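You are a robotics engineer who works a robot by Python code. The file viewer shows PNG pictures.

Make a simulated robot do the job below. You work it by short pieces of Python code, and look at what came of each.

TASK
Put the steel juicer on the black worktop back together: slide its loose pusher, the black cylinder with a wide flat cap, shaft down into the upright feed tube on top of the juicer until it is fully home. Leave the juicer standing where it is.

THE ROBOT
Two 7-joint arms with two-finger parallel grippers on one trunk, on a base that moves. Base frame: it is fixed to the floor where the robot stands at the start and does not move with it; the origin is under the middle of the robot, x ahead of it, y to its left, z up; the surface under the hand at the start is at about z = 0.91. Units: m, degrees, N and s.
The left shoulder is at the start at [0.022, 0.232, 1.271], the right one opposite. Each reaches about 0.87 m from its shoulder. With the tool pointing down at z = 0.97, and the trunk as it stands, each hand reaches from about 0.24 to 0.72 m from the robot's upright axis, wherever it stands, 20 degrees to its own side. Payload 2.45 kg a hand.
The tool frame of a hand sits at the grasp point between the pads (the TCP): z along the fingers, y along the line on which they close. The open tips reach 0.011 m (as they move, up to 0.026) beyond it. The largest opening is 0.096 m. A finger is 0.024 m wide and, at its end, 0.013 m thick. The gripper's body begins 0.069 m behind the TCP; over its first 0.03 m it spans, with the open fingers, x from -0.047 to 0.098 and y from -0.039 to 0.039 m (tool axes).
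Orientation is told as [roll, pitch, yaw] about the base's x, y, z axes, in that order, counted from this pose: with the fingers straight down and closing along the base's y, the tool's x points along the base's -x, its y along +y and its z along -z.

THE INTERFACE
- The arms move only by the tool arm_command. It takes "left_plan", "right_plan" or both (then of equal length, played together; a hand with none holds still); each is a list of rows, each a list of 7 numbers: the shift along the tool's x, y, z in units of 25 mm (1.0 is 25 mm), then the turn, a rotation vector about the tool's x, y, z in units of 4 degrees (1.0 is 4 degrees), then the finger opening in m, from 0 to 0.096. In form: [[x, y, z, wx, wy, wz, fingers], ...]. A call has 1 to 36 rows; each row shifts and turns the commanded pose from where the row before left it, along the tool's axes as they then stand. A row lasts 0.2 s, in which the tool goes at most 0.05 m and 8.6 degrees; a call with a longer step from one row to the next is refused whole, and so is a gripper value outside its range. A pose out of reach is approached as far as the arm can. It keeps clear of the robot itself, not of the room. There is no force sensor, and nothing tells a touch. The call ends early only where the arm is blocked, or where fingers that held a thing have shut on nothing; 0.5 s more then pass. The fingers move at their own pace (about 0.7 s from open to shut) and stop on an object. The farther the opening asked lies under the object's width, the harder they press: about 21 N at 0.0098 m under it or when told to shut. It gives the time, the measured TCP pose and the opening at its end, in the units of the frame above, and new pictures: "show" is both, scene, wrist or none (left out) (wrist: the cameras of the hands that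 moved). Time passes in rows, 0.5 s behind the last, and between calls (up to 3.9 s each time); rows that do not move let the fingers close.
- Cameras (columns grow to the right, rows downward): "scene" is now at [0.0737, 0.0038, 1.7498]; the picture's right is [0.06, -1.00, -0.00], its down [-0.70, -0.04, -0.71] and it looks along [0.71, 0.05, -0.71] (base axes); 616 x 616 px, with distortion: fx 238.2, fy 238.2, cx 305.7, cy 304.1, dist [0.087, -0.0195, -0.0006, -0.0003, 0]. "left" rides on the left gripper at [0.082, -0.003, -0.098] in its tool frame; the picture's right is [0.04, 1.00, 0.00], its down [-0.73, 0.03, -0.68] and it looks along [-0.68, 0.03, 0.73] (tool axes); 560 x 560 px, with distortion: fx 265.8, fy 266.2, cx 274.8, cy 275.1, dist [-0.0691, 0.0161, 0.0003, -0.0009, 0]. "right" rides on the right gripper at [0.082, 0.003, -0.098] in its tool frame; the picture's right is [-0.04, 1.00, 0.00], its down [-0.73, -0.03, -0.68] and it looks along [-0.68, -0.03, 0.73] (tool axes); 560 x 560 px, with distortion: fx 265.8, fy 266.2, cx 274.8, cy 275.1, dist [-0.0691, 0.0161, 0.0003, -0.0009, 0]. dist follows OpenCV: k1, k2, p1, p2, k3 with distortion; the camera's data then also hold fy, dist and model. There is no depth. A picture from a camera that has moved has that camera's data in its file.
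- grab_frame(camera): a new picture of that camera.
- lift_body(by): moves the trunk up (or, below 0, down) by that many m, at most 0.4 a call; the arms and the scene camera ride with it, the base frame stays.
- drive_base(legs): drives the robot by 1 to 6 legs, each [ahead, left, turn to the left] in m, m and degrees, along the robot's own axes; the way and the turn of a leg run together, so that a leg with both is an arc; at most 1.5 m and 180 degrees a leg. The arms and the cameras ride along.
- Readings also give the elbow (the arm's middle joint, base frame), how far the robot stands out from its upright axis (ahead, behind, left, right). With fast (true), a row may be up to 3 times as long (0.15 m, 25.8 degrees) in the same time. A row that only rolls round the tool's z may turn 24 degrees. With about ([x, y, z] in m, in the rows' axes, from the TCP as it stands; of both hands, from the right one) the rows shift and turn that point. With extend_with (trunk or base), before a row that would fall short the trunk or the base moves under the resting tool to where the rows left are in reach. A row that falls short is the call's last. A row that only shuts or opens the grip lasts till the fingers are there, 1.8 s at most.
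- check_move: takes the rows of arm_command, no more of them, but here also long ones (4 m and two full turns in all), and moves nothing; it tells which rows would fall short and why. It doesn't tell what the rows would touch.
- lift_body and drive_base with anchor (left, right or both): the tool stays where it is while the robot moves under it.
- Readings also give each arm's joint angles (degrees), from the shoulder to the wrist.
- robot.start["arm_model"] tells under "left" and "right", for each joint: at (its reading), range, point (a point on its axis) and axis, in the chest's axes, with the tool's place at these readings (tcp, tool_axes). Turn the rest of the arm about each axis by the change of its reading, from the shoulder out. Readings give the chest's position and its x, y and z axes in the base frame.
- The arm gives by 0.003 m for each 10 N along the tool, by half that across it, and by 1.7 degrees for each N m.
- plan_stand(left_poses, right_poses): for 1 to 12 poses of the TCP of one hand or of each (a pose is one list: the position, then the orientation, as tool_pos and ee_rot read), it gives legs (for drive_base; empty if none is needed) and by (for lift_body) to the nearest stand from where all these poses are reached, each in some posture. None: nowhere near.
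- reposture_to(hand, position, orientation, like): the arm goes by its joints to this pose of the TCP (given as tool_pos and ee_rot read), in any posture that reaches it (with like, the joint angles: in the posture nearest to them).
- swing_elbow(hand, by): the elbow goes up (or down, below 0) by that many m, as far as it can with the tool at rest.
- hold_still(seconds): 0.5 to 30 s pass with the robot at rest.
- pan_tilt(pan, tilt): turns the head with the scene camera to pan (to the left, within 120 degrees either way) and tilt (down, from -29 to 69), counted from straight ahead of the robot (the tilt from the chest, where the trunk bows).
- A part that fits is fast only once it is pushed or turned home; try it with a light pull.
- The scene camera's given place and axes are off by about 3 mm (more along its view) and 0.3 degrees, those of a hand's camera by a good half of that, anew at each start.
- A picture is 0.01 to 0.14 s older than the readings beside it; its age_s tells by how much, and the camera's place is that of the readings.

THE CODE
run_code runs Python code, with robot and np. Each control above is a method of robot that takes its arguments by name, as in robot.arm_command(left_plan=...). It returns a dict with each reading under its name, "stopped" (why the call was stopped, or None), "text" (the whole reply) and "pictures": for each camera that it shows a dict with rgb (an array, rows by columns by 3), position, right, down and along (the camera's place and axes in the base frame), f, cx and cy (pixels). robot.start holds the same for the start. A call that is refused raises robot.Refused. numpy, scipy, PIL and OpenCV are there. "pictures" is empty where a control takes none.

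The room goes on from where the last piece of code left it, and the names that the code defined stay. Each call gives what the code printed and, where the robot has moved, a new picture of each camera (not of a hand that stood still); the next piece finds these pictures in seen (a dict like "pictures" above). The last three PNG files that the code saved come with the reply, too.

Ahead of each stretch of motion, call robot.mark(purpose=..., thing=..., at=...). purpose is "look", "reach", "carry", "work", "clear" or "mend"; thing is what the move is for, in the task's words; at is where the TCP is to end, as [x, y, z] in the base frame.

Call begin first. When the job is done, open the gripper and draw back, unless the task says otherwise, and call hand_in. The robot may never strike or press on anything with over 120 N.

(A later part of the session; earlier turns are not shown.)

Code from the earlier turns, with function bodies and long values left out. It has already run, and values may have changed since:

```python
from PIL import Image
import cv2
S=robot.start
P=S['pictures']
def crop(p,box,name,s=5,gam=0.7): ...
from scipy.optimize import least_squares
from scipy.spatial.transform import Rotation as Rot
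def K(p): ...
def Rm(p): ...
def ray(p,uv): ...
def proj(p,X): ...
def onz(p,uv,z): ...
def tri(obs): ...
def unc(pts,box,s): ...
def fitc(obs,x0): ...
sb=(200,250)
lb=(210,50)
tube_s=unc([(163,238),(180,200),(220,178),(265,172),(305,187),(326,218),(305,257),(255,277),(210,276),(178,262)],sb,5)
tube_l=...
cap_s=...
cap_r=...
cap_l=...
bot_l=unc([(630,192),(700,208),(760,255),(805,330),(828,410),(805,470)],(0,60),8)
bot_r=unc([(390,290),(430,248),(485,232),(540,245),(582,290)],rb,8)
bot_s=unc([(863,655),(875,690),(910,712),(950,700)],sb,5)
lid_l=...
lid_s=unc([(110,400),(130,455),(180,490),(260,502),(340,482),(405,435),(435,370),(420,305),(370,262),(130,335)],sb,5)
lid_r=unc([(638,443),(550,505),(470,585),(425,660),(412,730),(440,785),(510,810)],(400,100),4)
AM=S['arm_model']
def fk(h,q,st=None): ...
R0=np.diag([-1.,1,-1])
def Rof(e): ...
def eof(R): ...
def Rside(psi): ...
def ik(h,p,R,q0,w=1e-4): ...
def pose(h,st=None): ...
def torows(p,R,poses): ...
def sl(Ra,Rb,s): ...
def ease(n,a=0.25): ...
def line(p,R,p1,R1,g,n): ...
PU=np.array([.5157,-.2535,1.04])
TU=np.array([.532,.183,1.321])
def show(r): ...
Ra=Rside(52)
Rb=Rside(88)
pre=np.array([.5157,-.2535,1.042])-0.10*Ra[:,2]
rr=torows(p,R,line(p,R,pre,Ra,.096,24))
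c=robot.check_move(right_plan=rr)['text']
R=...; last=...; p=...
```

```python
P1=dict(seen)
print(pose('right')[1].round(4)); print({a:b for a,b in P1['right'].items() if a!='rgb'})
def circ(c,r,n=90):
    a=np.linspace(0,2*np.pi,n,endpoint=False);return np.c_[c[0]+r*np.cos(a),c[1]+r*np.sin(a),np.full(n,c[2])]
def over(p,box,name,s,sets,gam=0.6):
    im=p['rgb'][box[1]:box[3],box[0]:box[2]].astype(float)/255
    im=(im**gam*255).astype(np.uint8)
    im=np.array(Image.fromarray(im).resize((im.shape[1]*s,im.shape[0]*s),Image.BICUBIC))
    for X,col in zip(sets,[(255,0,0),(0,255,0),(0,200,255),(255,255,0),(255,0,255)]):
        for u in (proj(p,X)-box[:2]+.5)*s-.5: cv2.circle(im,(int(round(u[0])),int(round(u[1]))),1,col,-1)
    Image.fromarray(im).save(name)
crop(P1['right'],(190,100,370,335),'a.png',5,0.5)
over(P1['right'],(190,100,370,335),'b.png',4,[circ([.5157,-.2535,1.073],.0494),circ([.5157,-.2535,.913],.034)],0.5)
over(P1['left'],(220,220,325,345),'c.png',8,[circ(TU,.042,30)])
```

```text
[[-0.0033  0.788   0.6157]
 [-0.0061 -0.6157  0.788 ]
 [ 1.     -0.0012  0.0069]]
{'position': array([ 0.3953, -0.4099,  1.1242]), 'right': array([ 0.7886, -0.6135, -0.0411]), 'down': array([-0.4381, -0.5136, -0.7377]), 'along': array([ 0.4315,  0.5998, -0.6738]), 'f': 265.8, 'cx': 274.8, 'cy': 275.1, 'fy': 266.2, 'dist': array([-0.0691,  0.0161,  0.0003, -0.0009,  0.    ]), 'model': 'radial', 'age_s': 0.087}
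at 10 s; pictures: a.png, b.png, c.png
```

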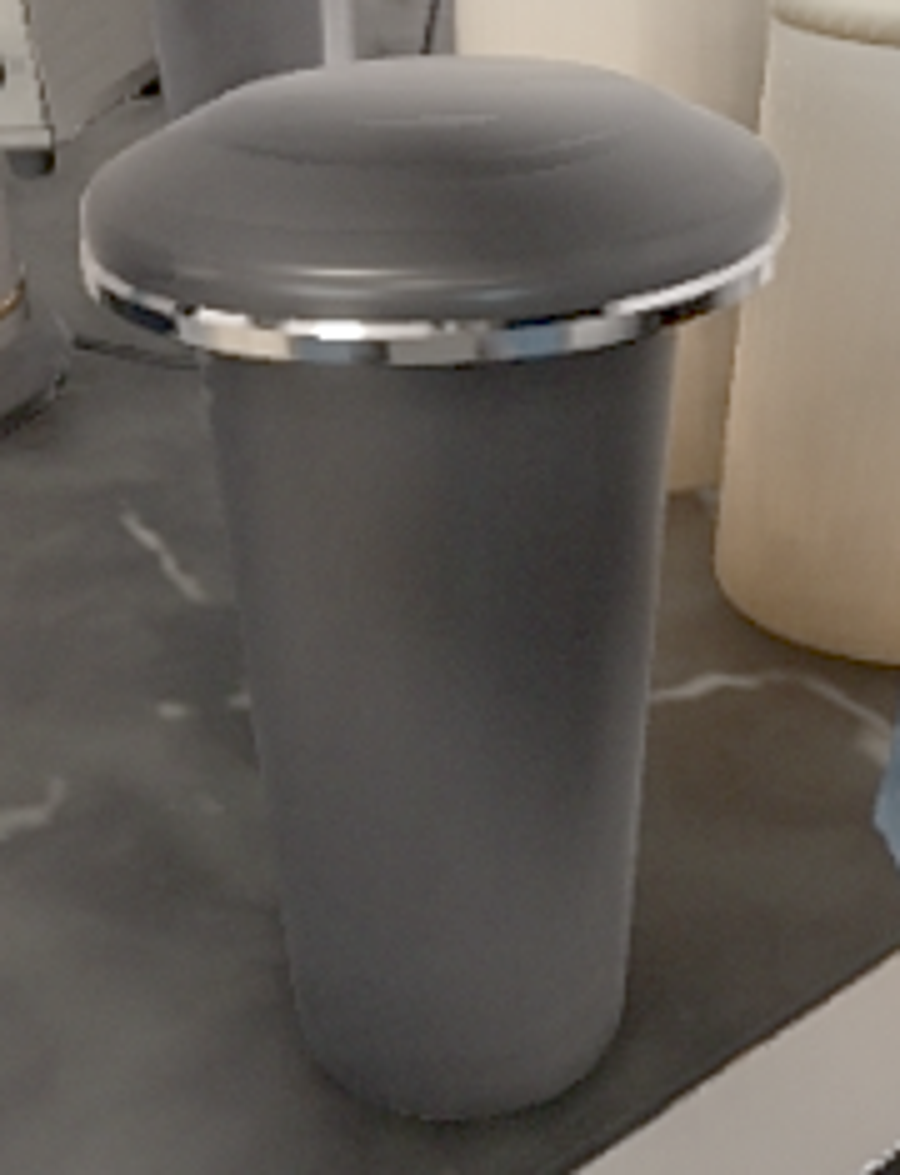

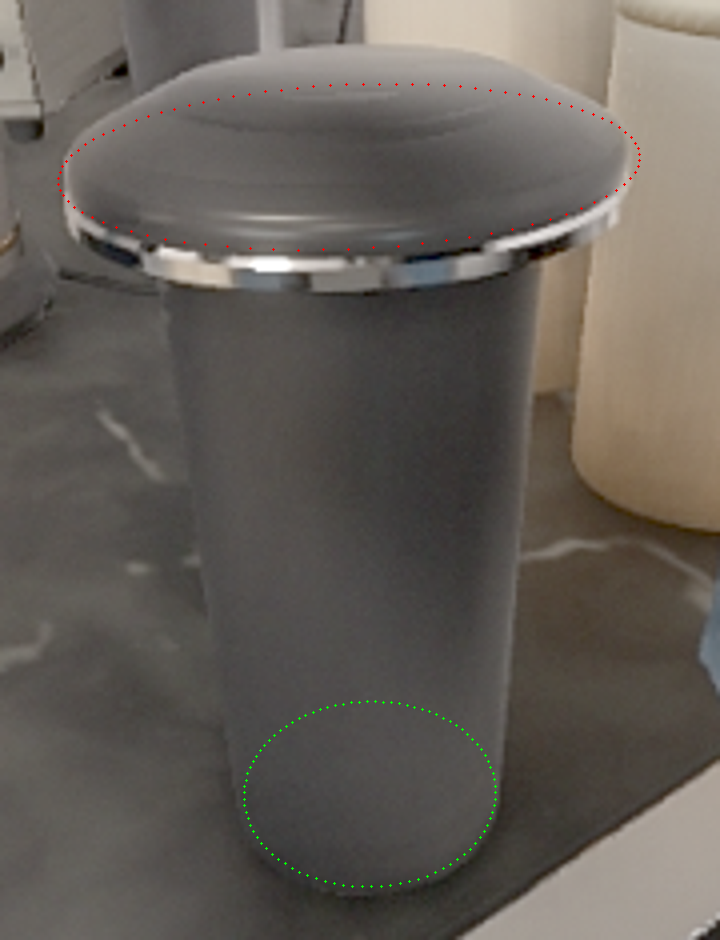

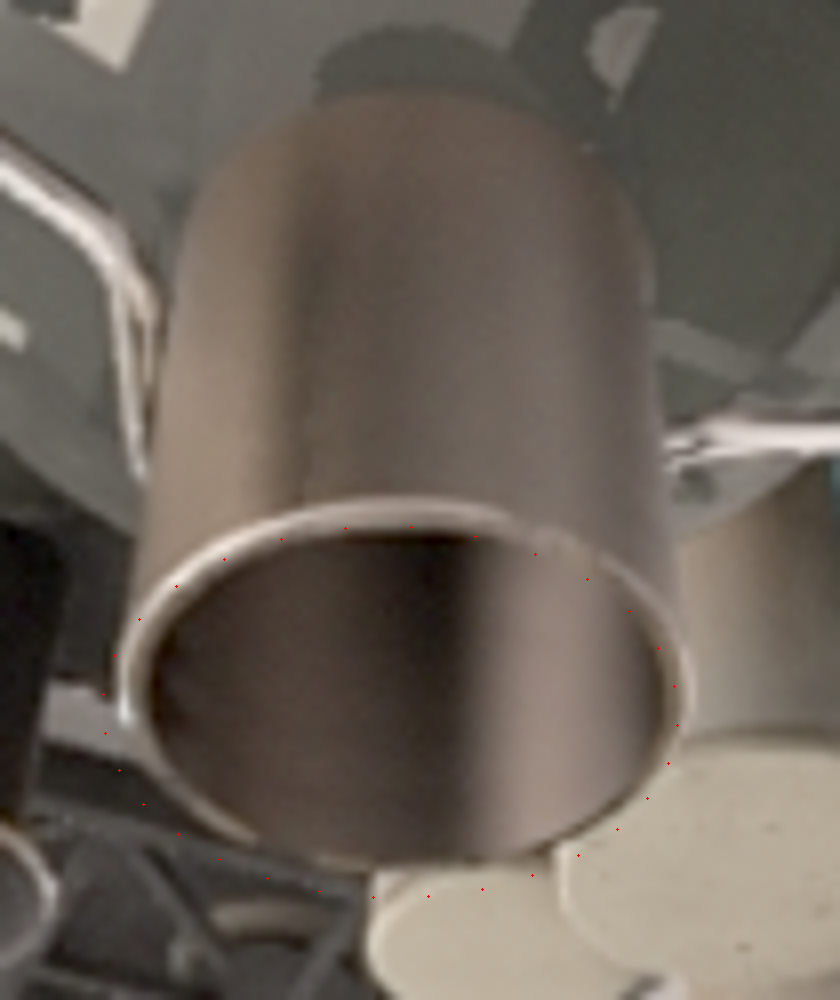

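```python
b1=(190,100)
band=unc([(100,305),(150,331),(220,355),(300,365),(400,369),(500,365),(600,350),(680,325),(740,298),(770,275)],b1,5)
sil=unc([(203,370),(222,500),(244,680),(262,790),(283,940),(676,350),(666,480),(653,650),(638,850),(628,970)],b1,5)
capsil=unc([(79,225),(81,260),(788,205),(785,235)],b1,5)
bot1=unc([(320,1065),(370,1105),(450,1123),(530,1110),(590,1068)],b1,5)
tube_l1=unc([(117,690),(135,620),(200,555),(300,508),(400,494),(500,508),(600,555),(670,622),(696,695),(670,768),(590,832),(500,862),(400,871),(300,860),(210,825),(145,765)],(220,220),8)
def adj(p,e):
    q=dict(p);M=Rm(p);q['position']=p['position']+e[:3]@M
    M2=Rot.from_rotvec(e[3:]).as_matrix()@M;q['right'],q['down'],q['along']=M2;return q
def rc(p,uv,c,r):
    C=proj(p,circ(c,r,360));C2=np.roll(C,-1,0);out=[]
    for u in uv:
        i=np.argmin(np.linalg.norm((C+C2)/2-u,axis=1));d=C2[i]-C[i];d/=np.linalg.norm(d);w=u-C[i];out.append(d[0]*w[1]-d[1]*w[0])
    return np.array(out)
def rs(p,uv,c,r,ax=np.array([0,0,1.])):
    d=ray(p,uv);n=np.cross(d,ax);n/=np.linalg.norm(n,axis=1)[:,None]
    v=np.array(c)-p['position']
    return (np.abs(n@v)-r)/np.linalg.norm(v)*p['f']
def F(x):
    es,er,el=x[:6]*1e-3,x[6:12]*1e-3,x[12:18]*1e-3
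    px,py,zc,rcap,rsh,zb,tx,ty,tz,tr=x[18:28]
    s0,r0,l0,r1_,l1=adj(P['scene'],es),adj(P['right'],er),adj(P['left'],el),adj(P1['right'],er),adj(P1['left'],el)
    r=[.5*rc(s0,cap_s,[px,py,zc+.004],rcap+.002),rc(r0,cap_r,[px,py,zc+.004],rcap+.001),rc(l0,cap_l,[px,py,zc+.004],rcap+.001),
       rc(r1_,band,[px,py,zc],rcap),rs(r1_,sil,[px,py,1.0],rsh),rs(r1_,capsil,[px,py,zc],rcap),rc(r1_,bot1,[px,py,zb],rsh-.002),
       rc(r0,bot_r,[px,py,zb],rsh-.002),rc(l0,bot_l,[px,py,zb],rsh-.002),.5*rc(s0,bot_s,[px,py,zb],rsh-.002),
       rc(s0,tube_s,[tx,ty,tz],tr),rc(l0,tube_l,[tx,ty,tz],tr),rc(l1,tube_l1,[tx,ty,tz],tr)]
    return np.r_[np.concatenate(r)/0.7,x[:18]/np.array([3,3,4,5,5,5]+[1.7,1.7,2.2,3,3,3]*2)]
s=least_squares(F,np.r_[np.zeros(18),.516,-.2535,1.066,.0485,.035,.912,.532,.183,1.32,.042],x_scale=np.r_[np.ones(18),np.full(10,1e-3)])
print(s.x[:18].reshape(3,6).round(1),s.x[18:].round(4),np.std(s.fun));print(np.sqrt(np.diag(np.linalg.inv(s.jac.T@s.jac)))[18:].round(4))
X1=s.x
inner=unc([(94,440),(125,310),(220,195),(340,135),(460,118),(590,145),(690,215),(752,350),(735,480),(650,595),(540,665),(400,696),(260,672),(150,590)],(275,165),8)
Q=onz(adj(P['left'],X1[12:18]*1e-3),inner,X1[26]);print(np.linalg.norm(Q[:,:2]-X1[24:26],axis=1).round(4))
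```

```text
[[ 0.9  0.8 -2.9  1.8 -3.1  1.2]
 [ 0.6  0.4 -0.7 -1.6 -0.8  0.4]
 [ 0.1 -1.3  1.4  1.4 -1.5 -2.1]] [ 0.5164 -0.2531  1.0662  0.0487  0.0357  0.9062  0.5344  0.1843  1.3151
  0.0427] 0.5924895505219098
[0.0012 0.0007 0.0012 0.0002 0.0003 0.0016 0.0006 0.0006 0.0016 0.0003]
[0.0378 0.0382 0.0386 0.0383 0.038  0.0378 0.0379 0.0384 0.0391 0.0389
 0.0387 0.0383 0.0378 0.0373]
at 10 s; pictures: none, as the robot has not moved
```

```python
G=np.array([.5164,-.2531,1.046])
p,R=pose('right')
ps=line(p,R,G,Ra,.096,8)
ps+=[(G,Ra,.055)]
robot.mark(purpose='reach',thing='pusher',at=G.tolist())
last=robot.arm_command(right_plan=torows(p,R,ps));show(last);print(pose('right')[1].round(4))
```

```text
None
left_tool_pos [0.4762, 0.3332, 1.4222]
left_ee_rot [-0.1, -0.3, -69.7]
right_tool_pos [0.5167, -0.2531, 1.0454]
right_ee_rot [-144.7, 90.0, 87.5]
right_gripper_width 0.0688
right_joint angles [7.3, 49.9, -14.2, 101.4, 135.7, -34.4, 95.3]
right_elbow [0.0782, -0.4932, 1.0498]
chest position [0.0059, -0.0006, 1.2688]
[[ 0.      0.7902  0.6129]
 [-0.     -0.6129  0.7902]
 [ 1.     -0.      0.    ]]
at 13 s; pictures: scene, right
```

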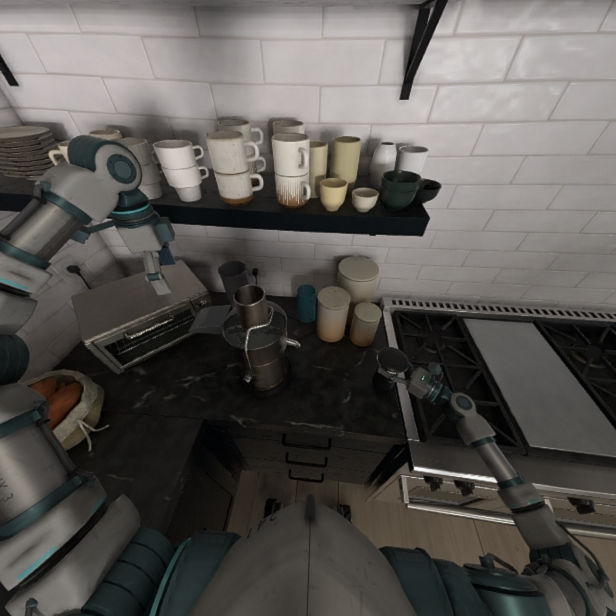

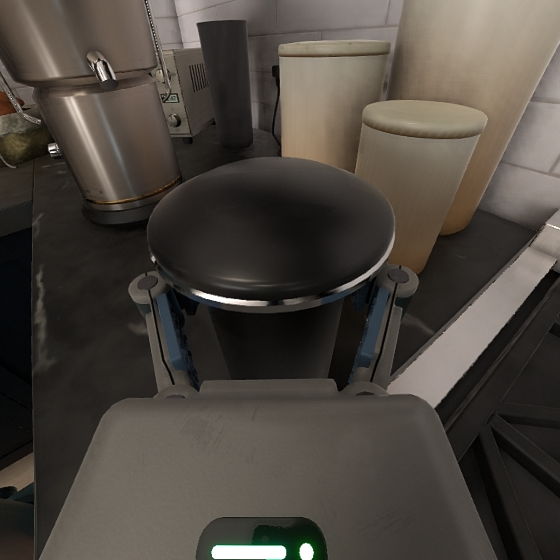

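```python
P2=dict(seen);st2=last
p,R=pose('right')
H=np.array([.5344,.1843,1.476])
B=np.array([p,[.516,-.253,1.40],[.522,-.16,1.52],H])
t=np.linspace(0,1,400)[:,None]
C=(1-t)**3*B[0]+3*t*(1-t)**2*B[1]+3*t*t*(1-t)*B[2]+t**3*B[3]
L=np.r_[0,np.cumsum(np.linalg.norm(np.diff(C,axis=0),axis=1))]
ps=[(np.array([np.interp(s*L[-1],L,C[:,k]) for k in range(3)]),sl(R,Rb,s),.055) for s in ease(28)]
print(np.array([a[0] for a in ps]).round(3)[14:])
rr=torows(p,R,ps)
c=robot.check_move(right_plan=torows(p,R,ps+line(H,Rb,H-[0,0,.14],Rb,.055,3)))['text'];print(c)
if 'every row' in c:
    robot.mark(purpose='carry',thing='pusher',at=H.tolist())
    last=robot.arm_command(right_plan=rr);show(last);print(pose('right')[1].round(4))
```

```text
[[ 0.521 -0.145  1.427]
 [ 0.523 -0.117  1.446]
 [ 0.524 -0.087  1.461]
 [ 0.525 -0.055  1.471]
 [ 0.527 -0.022  1.478]
 [ 0.528  0.011  1.483]
 [ 0.529  0.044  1.484]
 [ 0.53   0.078  1.485]
 [ 0.532  0.108  1.483]
 [ 0.533  0.133  1.482]
 [ 0.533  0.153  1.48 ]
 [ 0.534  0.168  1.478]
 [ 0.534  0.179  1.477]
 [ 0.534  0.184  1.476]]
every row is in reach
None
left_tool_pos [0.4759, 0.3366, 1.4229]
left_ee_rot [-0.1, -0.4, -69.7]
right_tool_pos [0.5364, 0.1854, 1.4722]
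right_ee_rot [-5.2, 89.7, -97.4]
right_gripper_width 0.0688
right_joint angles [91.3, 3.9, -50.5, 68.6, 115.8, -45.1, 147.5]
right_elbow [0.3638, -0.2331, 1.2937]
chest position [0.0071, 0.0026, 1.2705]
[[ 7.000e-04  9.993e-01  3.840e-02]
 [ 5.200e-03 -3.840e-02  9.992e-01]
 [ 1.000e+00 -5.000e-04 -5.200e-03]]
at 20 s; pictures: scene, right
```

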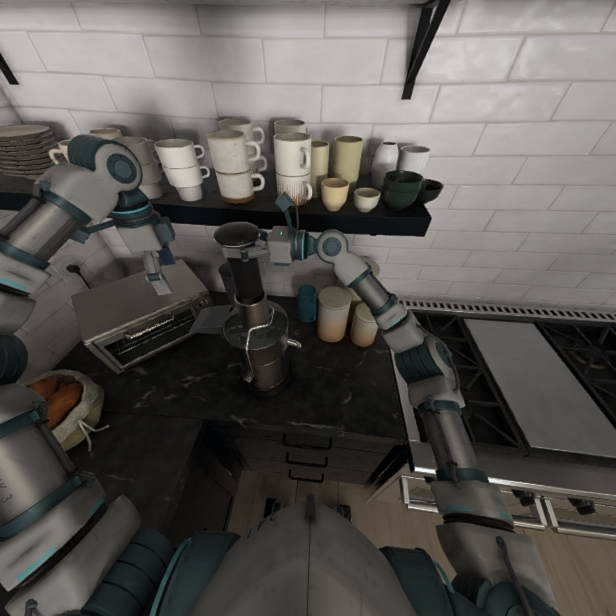

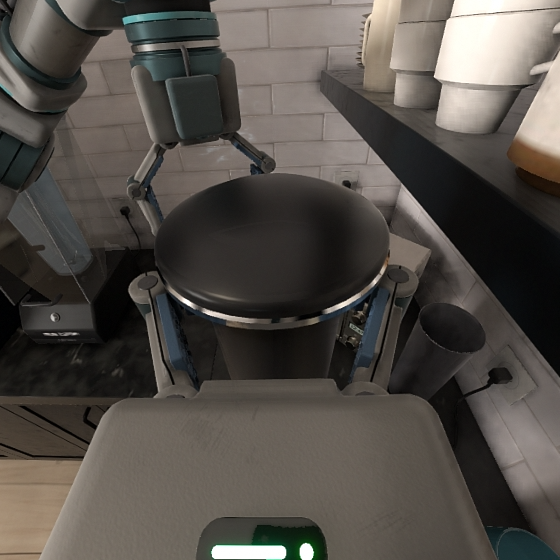

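```python
def avg(cam,n=5):
    rs_=[robot.grab_frame(camera=cam) for _ in range(n)]
    p=dict(rs_[-1]['pictures'][cam]);p['rgb']=np.mean([r['pictures'][cam]['rgb'] for r in rs_],0);return p,rs_[-1]
P3={}
for c in ('left','scene','right'): P3[c],g=avg(c,3)
print(g['text'])
crop(P3['left'],(215,260,330,390),'a.png',8,0.5)
crop(P3['scene'],(205,210,300,335),'b.png',9,0.5)
crop(P3['right'],(130,160,420,390),'c.png',4,0.5)
```

```text
taken
at 20 s; pictures: a.png, b.png, c.png
```

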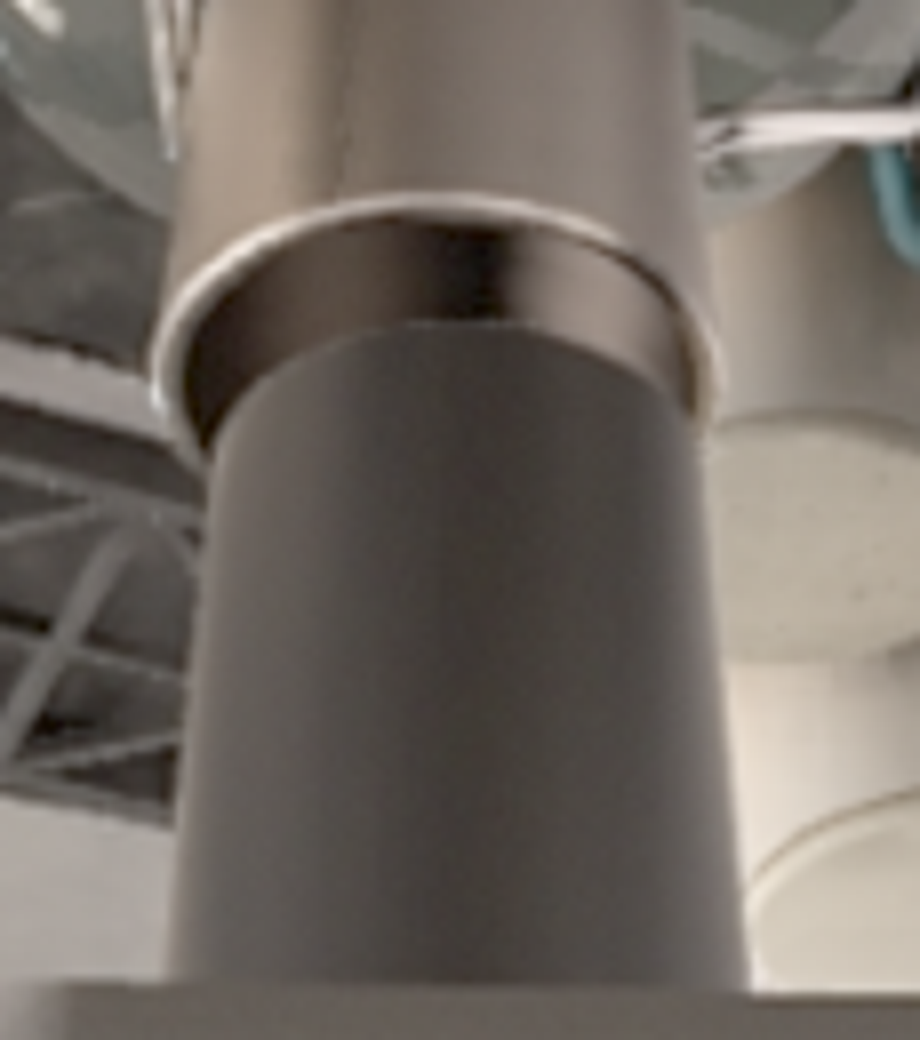

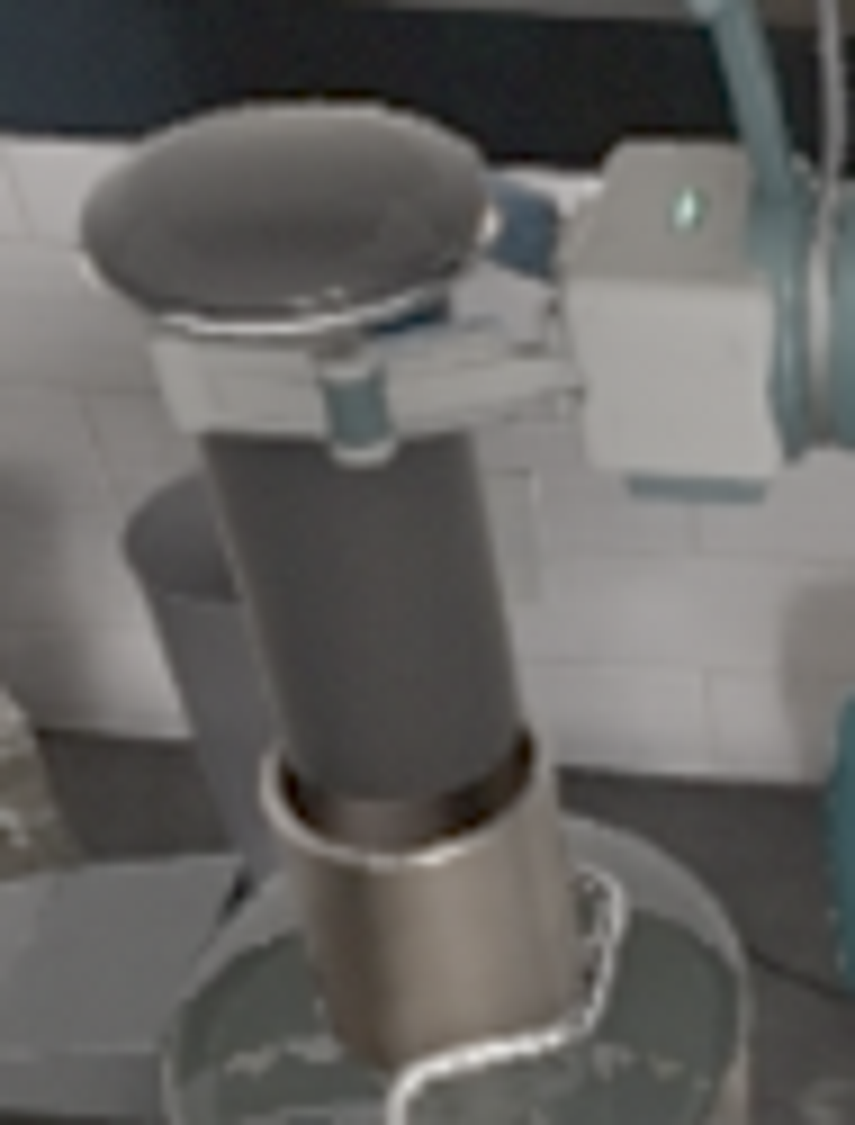

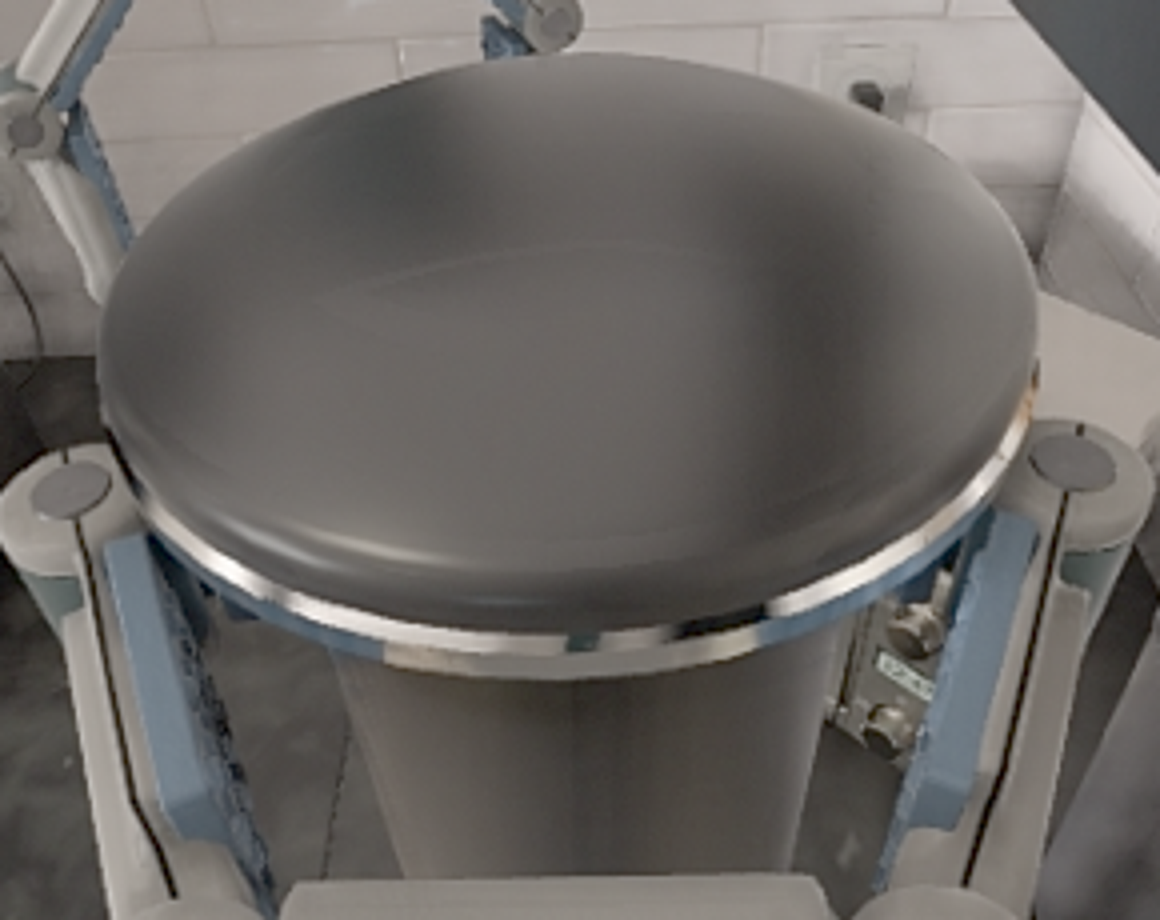

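```python
bl=(215,260);bs=(205,210);br=(130,160)
t_l=unc([(150,390),(168,322),(235,252),(330,205),(430,191),(530,203),(630,246),(700,315),(725,385),(175,450)],bl,8)
s_l=unc([(207,500),(198,600),(186,750),(177,850),(166,970),(703,480),(714,600),(728,750),(738,850),(751,980)],bl,8)
b_l=unc([(250,393),(310,352),(380,328),(460,319),(540,327),(610,352),(660,387)],bl,8)
t_s=unc([(259,785),(275,828),(325,859),(395,872),(460,858),(515,820),(547,765),(268,752)],bs,9)
s_s=unc([(208,470),(244,600),(275,715),(477,460),(496,580),(517,700)],bs,9)
b_s=unc([(310,785),(350,800),(400,803),(450,792),(495,765)],bs,9)
band_r=unc([(135,510),(200,580),(290,635),(390,667),(520,682),(650,676),(760,652),(860,610),(950,550),(1010,470)],br,4)
s_r=unc([(336,670),(368,770),(402,870),(838,640),(814,760),(791,865)],br,4)
band_s=unc([(90,280),(150,322),(240,339),(330,332),(420,305),(480,260)],bs,9)
def F3(x):
    es,er,el=[(X1[i:i+6]+x[i:i+6])*1e-3 for i in (0,6,12)]
    b=x[18:21];ax=np.array([x[21],x[22],1.]);ax/=np.linalg.norm(ax);T=x[23:26]
    s0,r0,l0=adj(P3['scene'],es),adj(P3['right'],er),adj(P3['left'],el)
    cp=b+ax*.160
    r=[rc(l0,t_l,T,.0427),rs(l0,s_l,b,.0357,ax),rc(l0,b_l,b,.0337),rc(s0,t_s,T,.0427),rs(s0,s_s,b,.0357,ax),rc(s0,b_s,b,.0337),.5*rc(r0,band_r,cp,.0487),.5*rs(r0,s_r,cp-.03*ax,.0357,ax),.5*rc(s0,band_s,cp,.0487)]
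    return np.r_[np.concatenate(r)/0.4,x[:18]/np.array([2,2,2,3,3,3]+[1,1,1,2,2,2]*2),(T-X1[24:27])/.002]
s=least_squares(F3,np.r_[np.zeros(18),.536,.185,1.33,0,0,X1[24:27]],x_scale=np.r_[np.ones(18),np.full(8,1e-3)])
print(s.x[:18].reshape(3,6).round(1),s.x[18:].round(4),np.std(s.fun));print(np.sqrt(np.diag(np.linalg.inv(s.jac.T@s.jac)))[18:].round(4))
X3=s.x;print('foot - tube',(X3[18:21]-X3[23:26]).round(4))
```

```text
[[ 1.6  0.3 -2.1  0.4 -1.4 -0.3]
 [ 1.4  0.9 -0.8  1.  -0.4 -0.4]
 [ 0.1 -1.4 -1.6 -1.  -1.  -0.9]] [ 0.5372  0.1828  1.3266  0.0032 -0.0043  0.5336  0.183   1.3136] 0.7538008798993742
[0.0008 0.0009 0.0008 0.003  0.0051 0.0008 0.0008 0.0009]
foot - tube [ 0.0036 -0.0002  0.013 ]
at 20 s; pictures: none, as the robot has not moved
```

```python
p,R=pose('right');p3=p.copy()
d=[[-.0015,0,-.002],[-.003,.0002,-.004],[-.0036,.0002,-.007],[-.0036,.0002,-.011],[-.0036,.0002,-.015],[-.0036,.0002,-.018]]
ps=[(p+np.array(a),R,.055) for a in d]
robot.mark(purpose='carry',thing='pusher',at=ps[-1][0].tolist())
last=robot.arm_command(right_plan=torows(p,R,ps));show(last);print(pose('right')[1].round(4))
P4={}
for c in ('left','scene','right'): P4[c],g=avg(c,2)
crop(P4['left'],(215,260,330,390),'a.png',8,0.5)
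crop(P4['scene'],(205,210,300,335),'b.png',9,0.5)
```

```text
None
left_tool_pos [0.4759, 0.337, 1.4228]
left_ee_rot [-0.1, -0.4, -69.7]
right_tool_pos [0.5325, 0.1866, 1.4556]
right_ee_rot [-4.3, 89.7, -96.5]
right_gripper_width 0.0688
right_joint angles [89.1, 5.0, -51.3, 71.9, 114.7, -43.5, 148.2]
right_elbow [0.367, -0.2392, 1.2822]
chest position [0.0071, 0.0028, 1.2705]
[[ 6.000e-04  9.993e-01  3.840e-02]
 [ 5.200e-03 -3.840e-02  9.992e-01]
 [ 1.000e+00 -4.000e-04 -5.200e-03]]
at 21 s; pictures: scene, right, a.png, b.png
```

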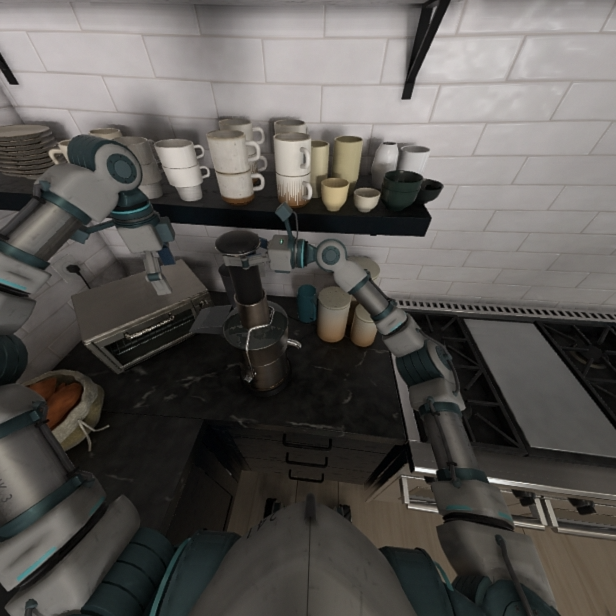

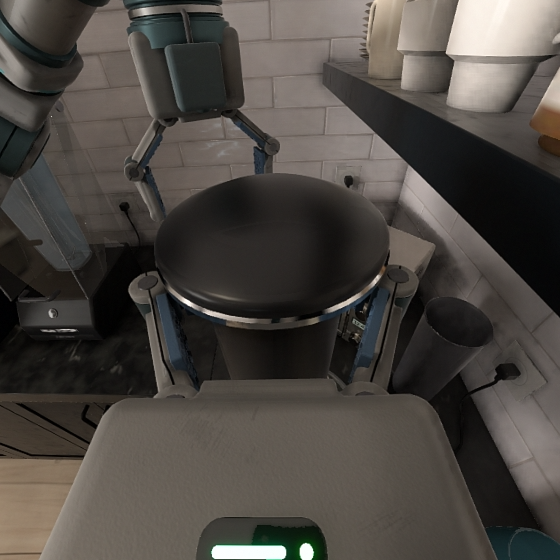

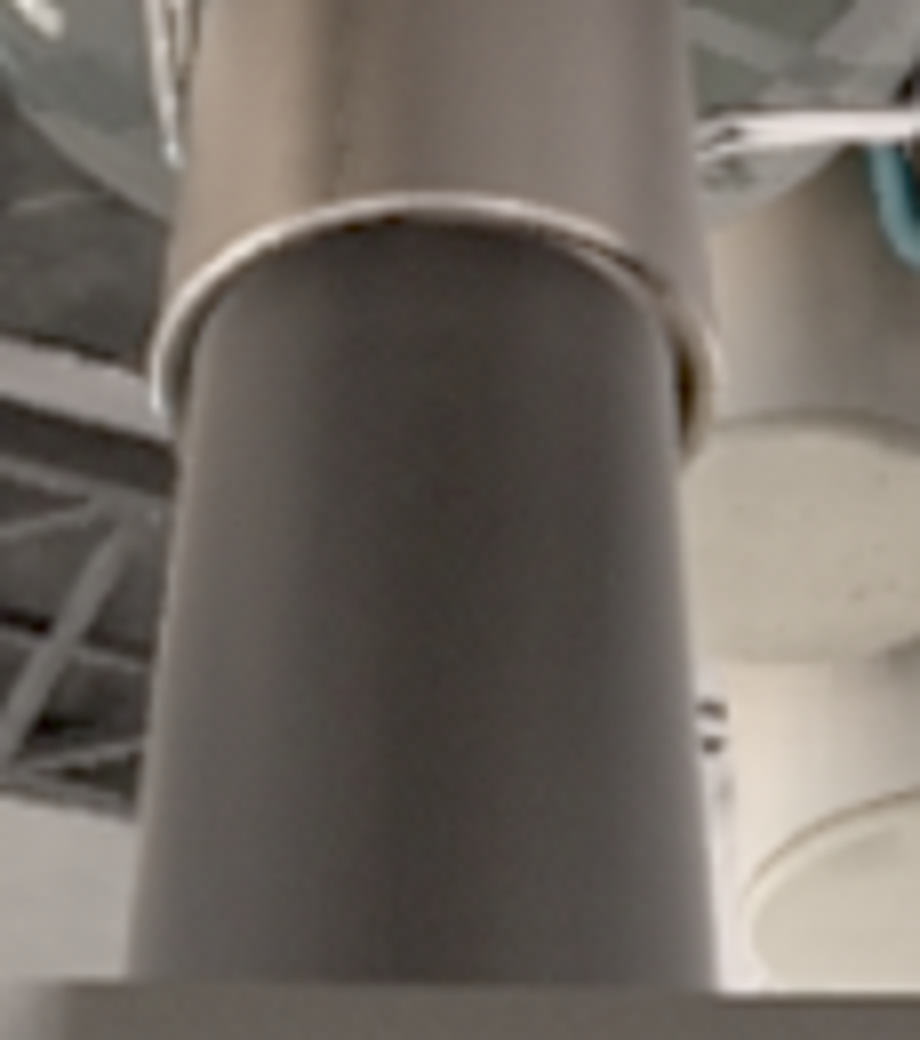

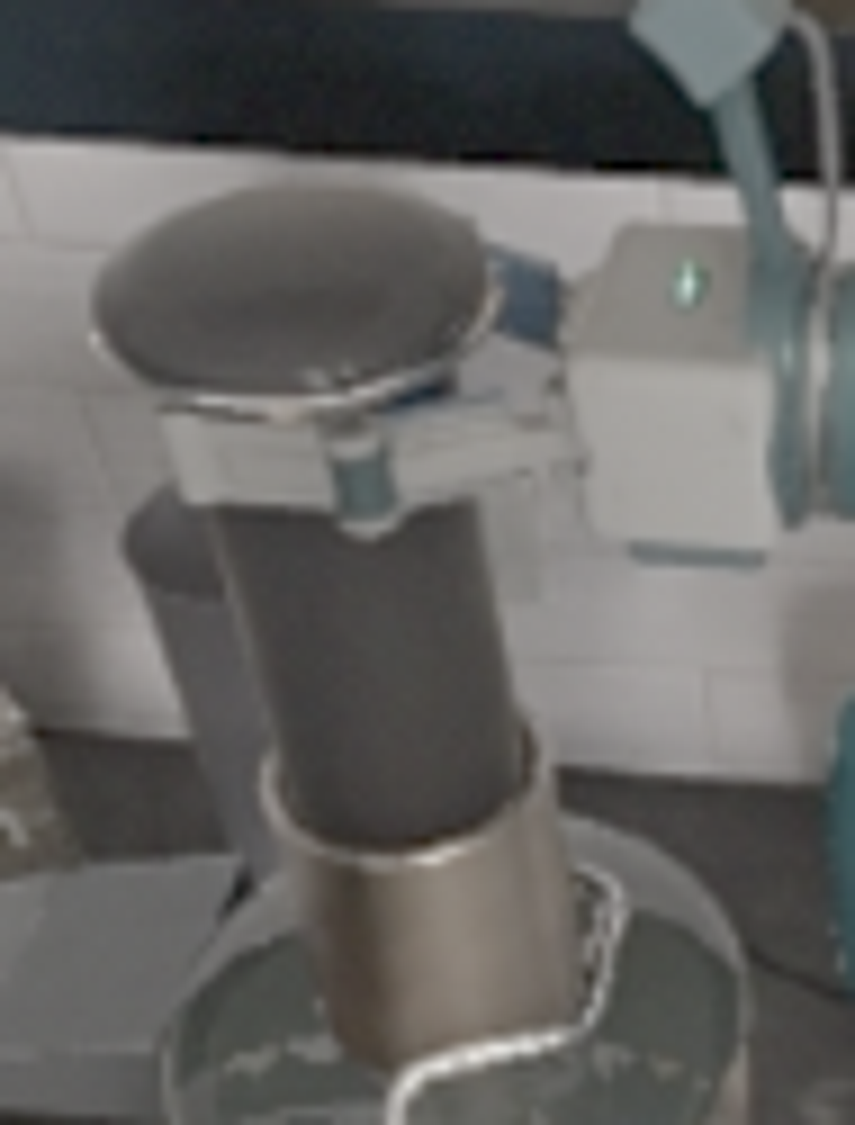

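```python
p,R=pose('right')
D=np.array([.5330,.1858,1.333])
robot.mark(purpose='carry',thing='pusher',at=D.tolist())
last=robot.arm_command(right_plan=torows(p,R,line(p,R,D,R,.055,15)));show(last);print(pose('right')[1].round(4))
P5={}
for c in ('left','scene','right'): P5[c],g=avg(c,2)
crop(P5['left'],(195,240,350,390),'a.png',7,0.5)
crop(P5['scene'],(205,245,320,345),'b.png',9,0.5)
```

```text
None
left_tool_pos [0.476, 0.3369, 1.4228]
left_ee_rot [-0.1, -0.4, -69.7]
right_tool_pos [0.5316, 0.1842, 1.3329]
right_ee_rot [-10.5, 89.7, -102.7]
right_gripper_width 0.0688
right_joint angles [74.8, 8.6, -54.3, 80.9, 112.6, -38.4, 140.8]
right_elbow [0.3568, -0.2597, 1.1983]
chest position [0.0071, 0.0026, 1.2707]
[[ 0.0012  0.9993  0.0384]
 [ 0.0051 -0.0384  0.9992]
 [ 1.     -0.001  -0.0051]]
at 25 s; pictures: scene, right, a.png, b.png
```

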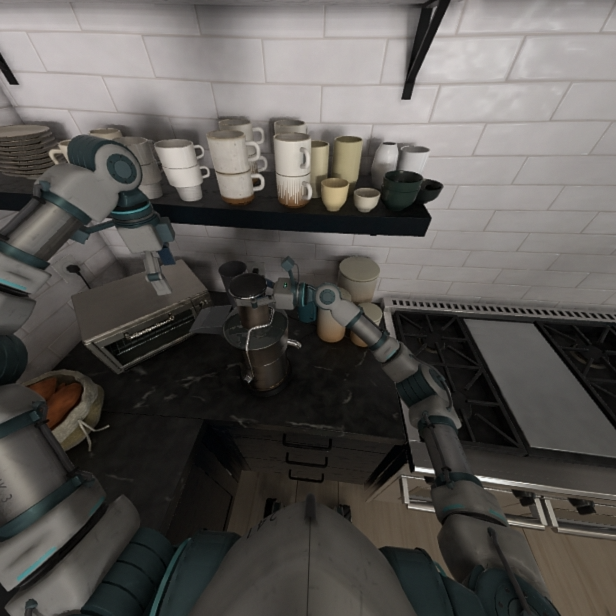

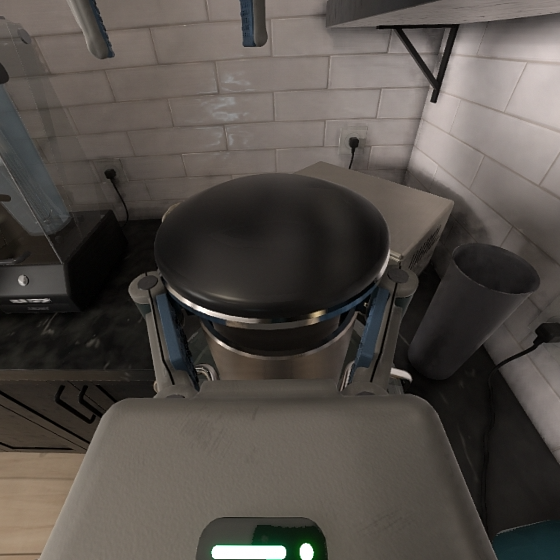

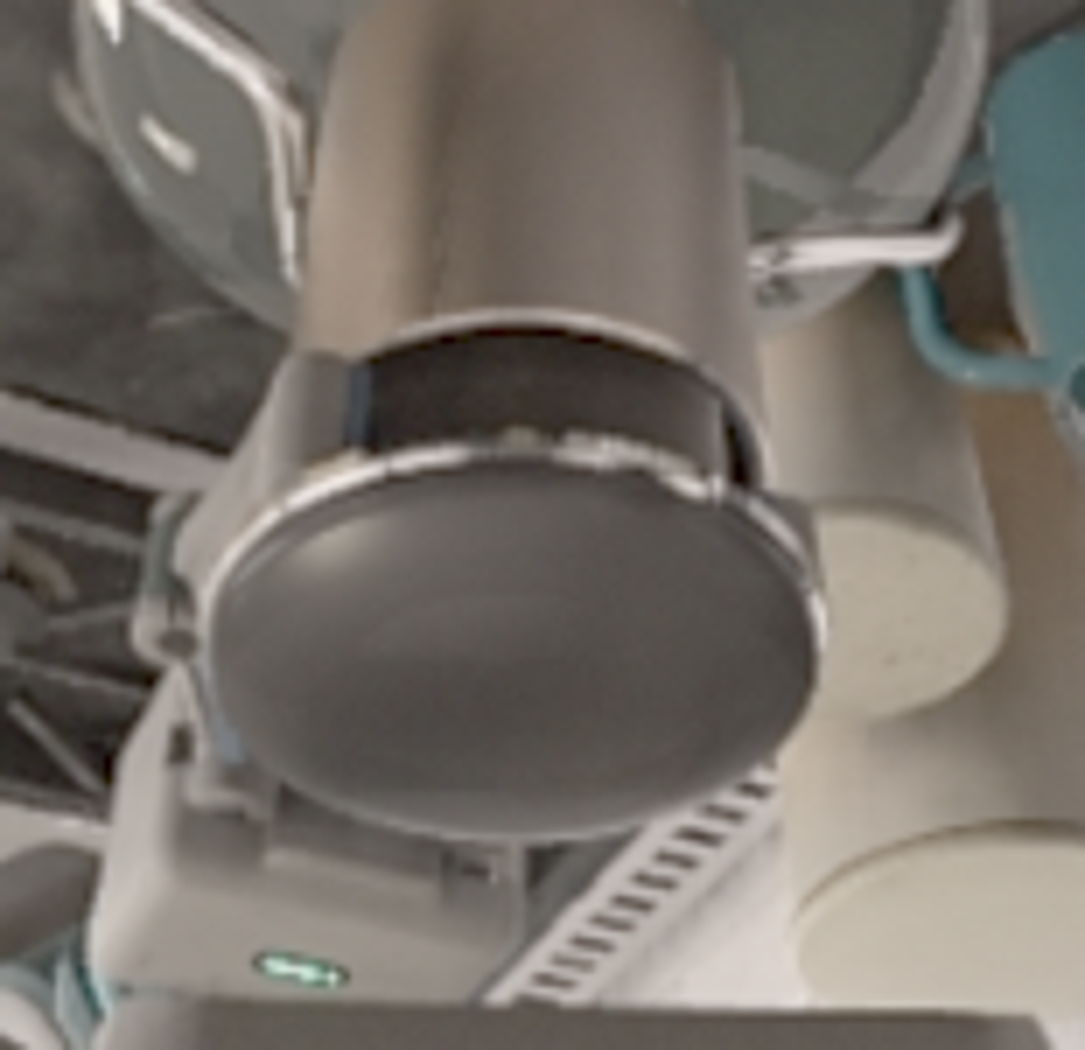

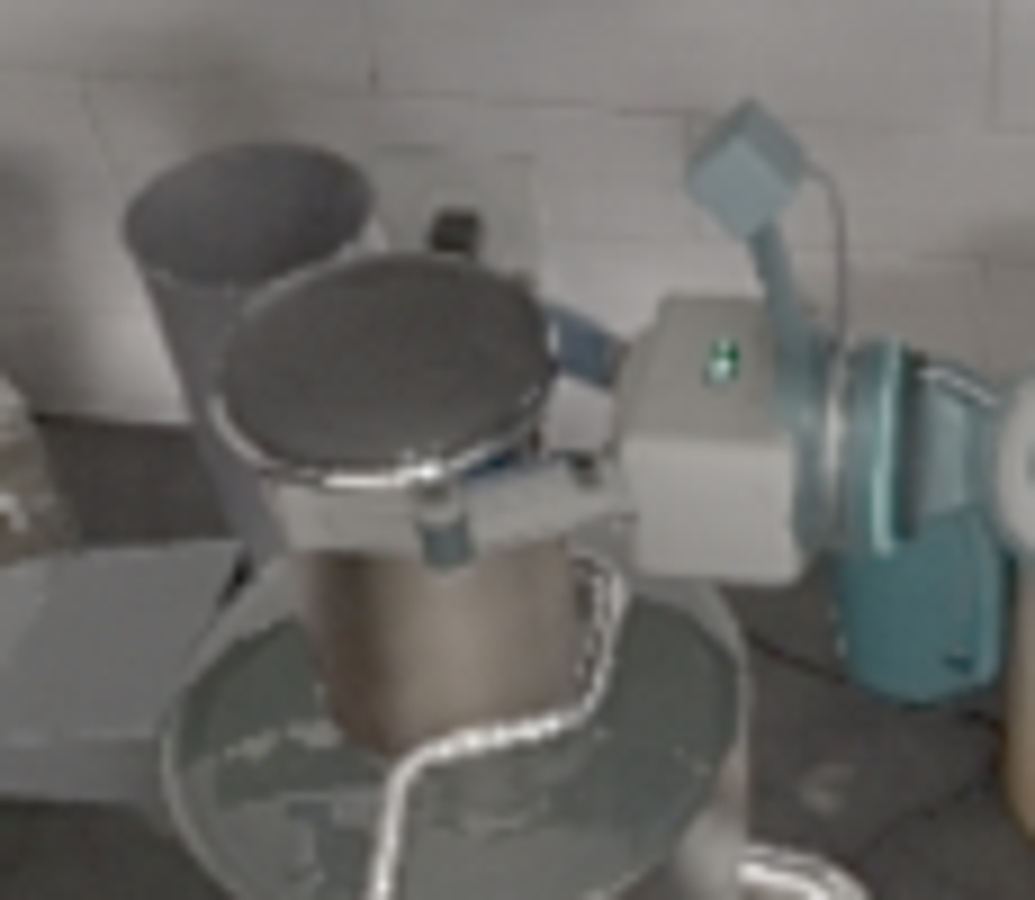

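```python
p,R=pose('right')
back=np.array([R[0,2],R[1,2],0])
p1=p+[.0008,0,-.002]
E=p1-.075*back
ps=[(p1,R,.055),(p1,R,.096)]+line(p1,R,E,R,.096,9)
robot.mark(purpose='clear',thing='pusher',at=E.tolist())
last=robot.arm_command(right_plan=torows(p,R,ps));show(last)
P6={}
for c in ('left','scene','right'): P6[c],g=avg(c,2)
crop(P6['left'],(195,240,350,390),'a.png',7,0.5)
crop(P6['scene'],(205,245,320,345),'b.png',9,0.5)
crop(P6['right'],(170,150,380,350),'c.png',5,0.5)
```

```text
None
left_tool_pos [0.4758, 0.3368, 1.4229]
left_ee_rot [-0.1, -0.4, -69.7]
right_tool_pos [0.5299, 0.1106, 1.3313]
right_ee_rot [-16.9, 89.6, -109.1]
right_gripper_width 0.096
right_joint angles [71.3, 17.9, -49.9, 88.4, 115.4, -42.7, 140.5]
right_elbow [0.3446, -0.3145, 1.1789]
chest position [0.008, 0.0019, 1.2709]
at 28 s; pictures: scene, right, a.png, b.png, c.png
```

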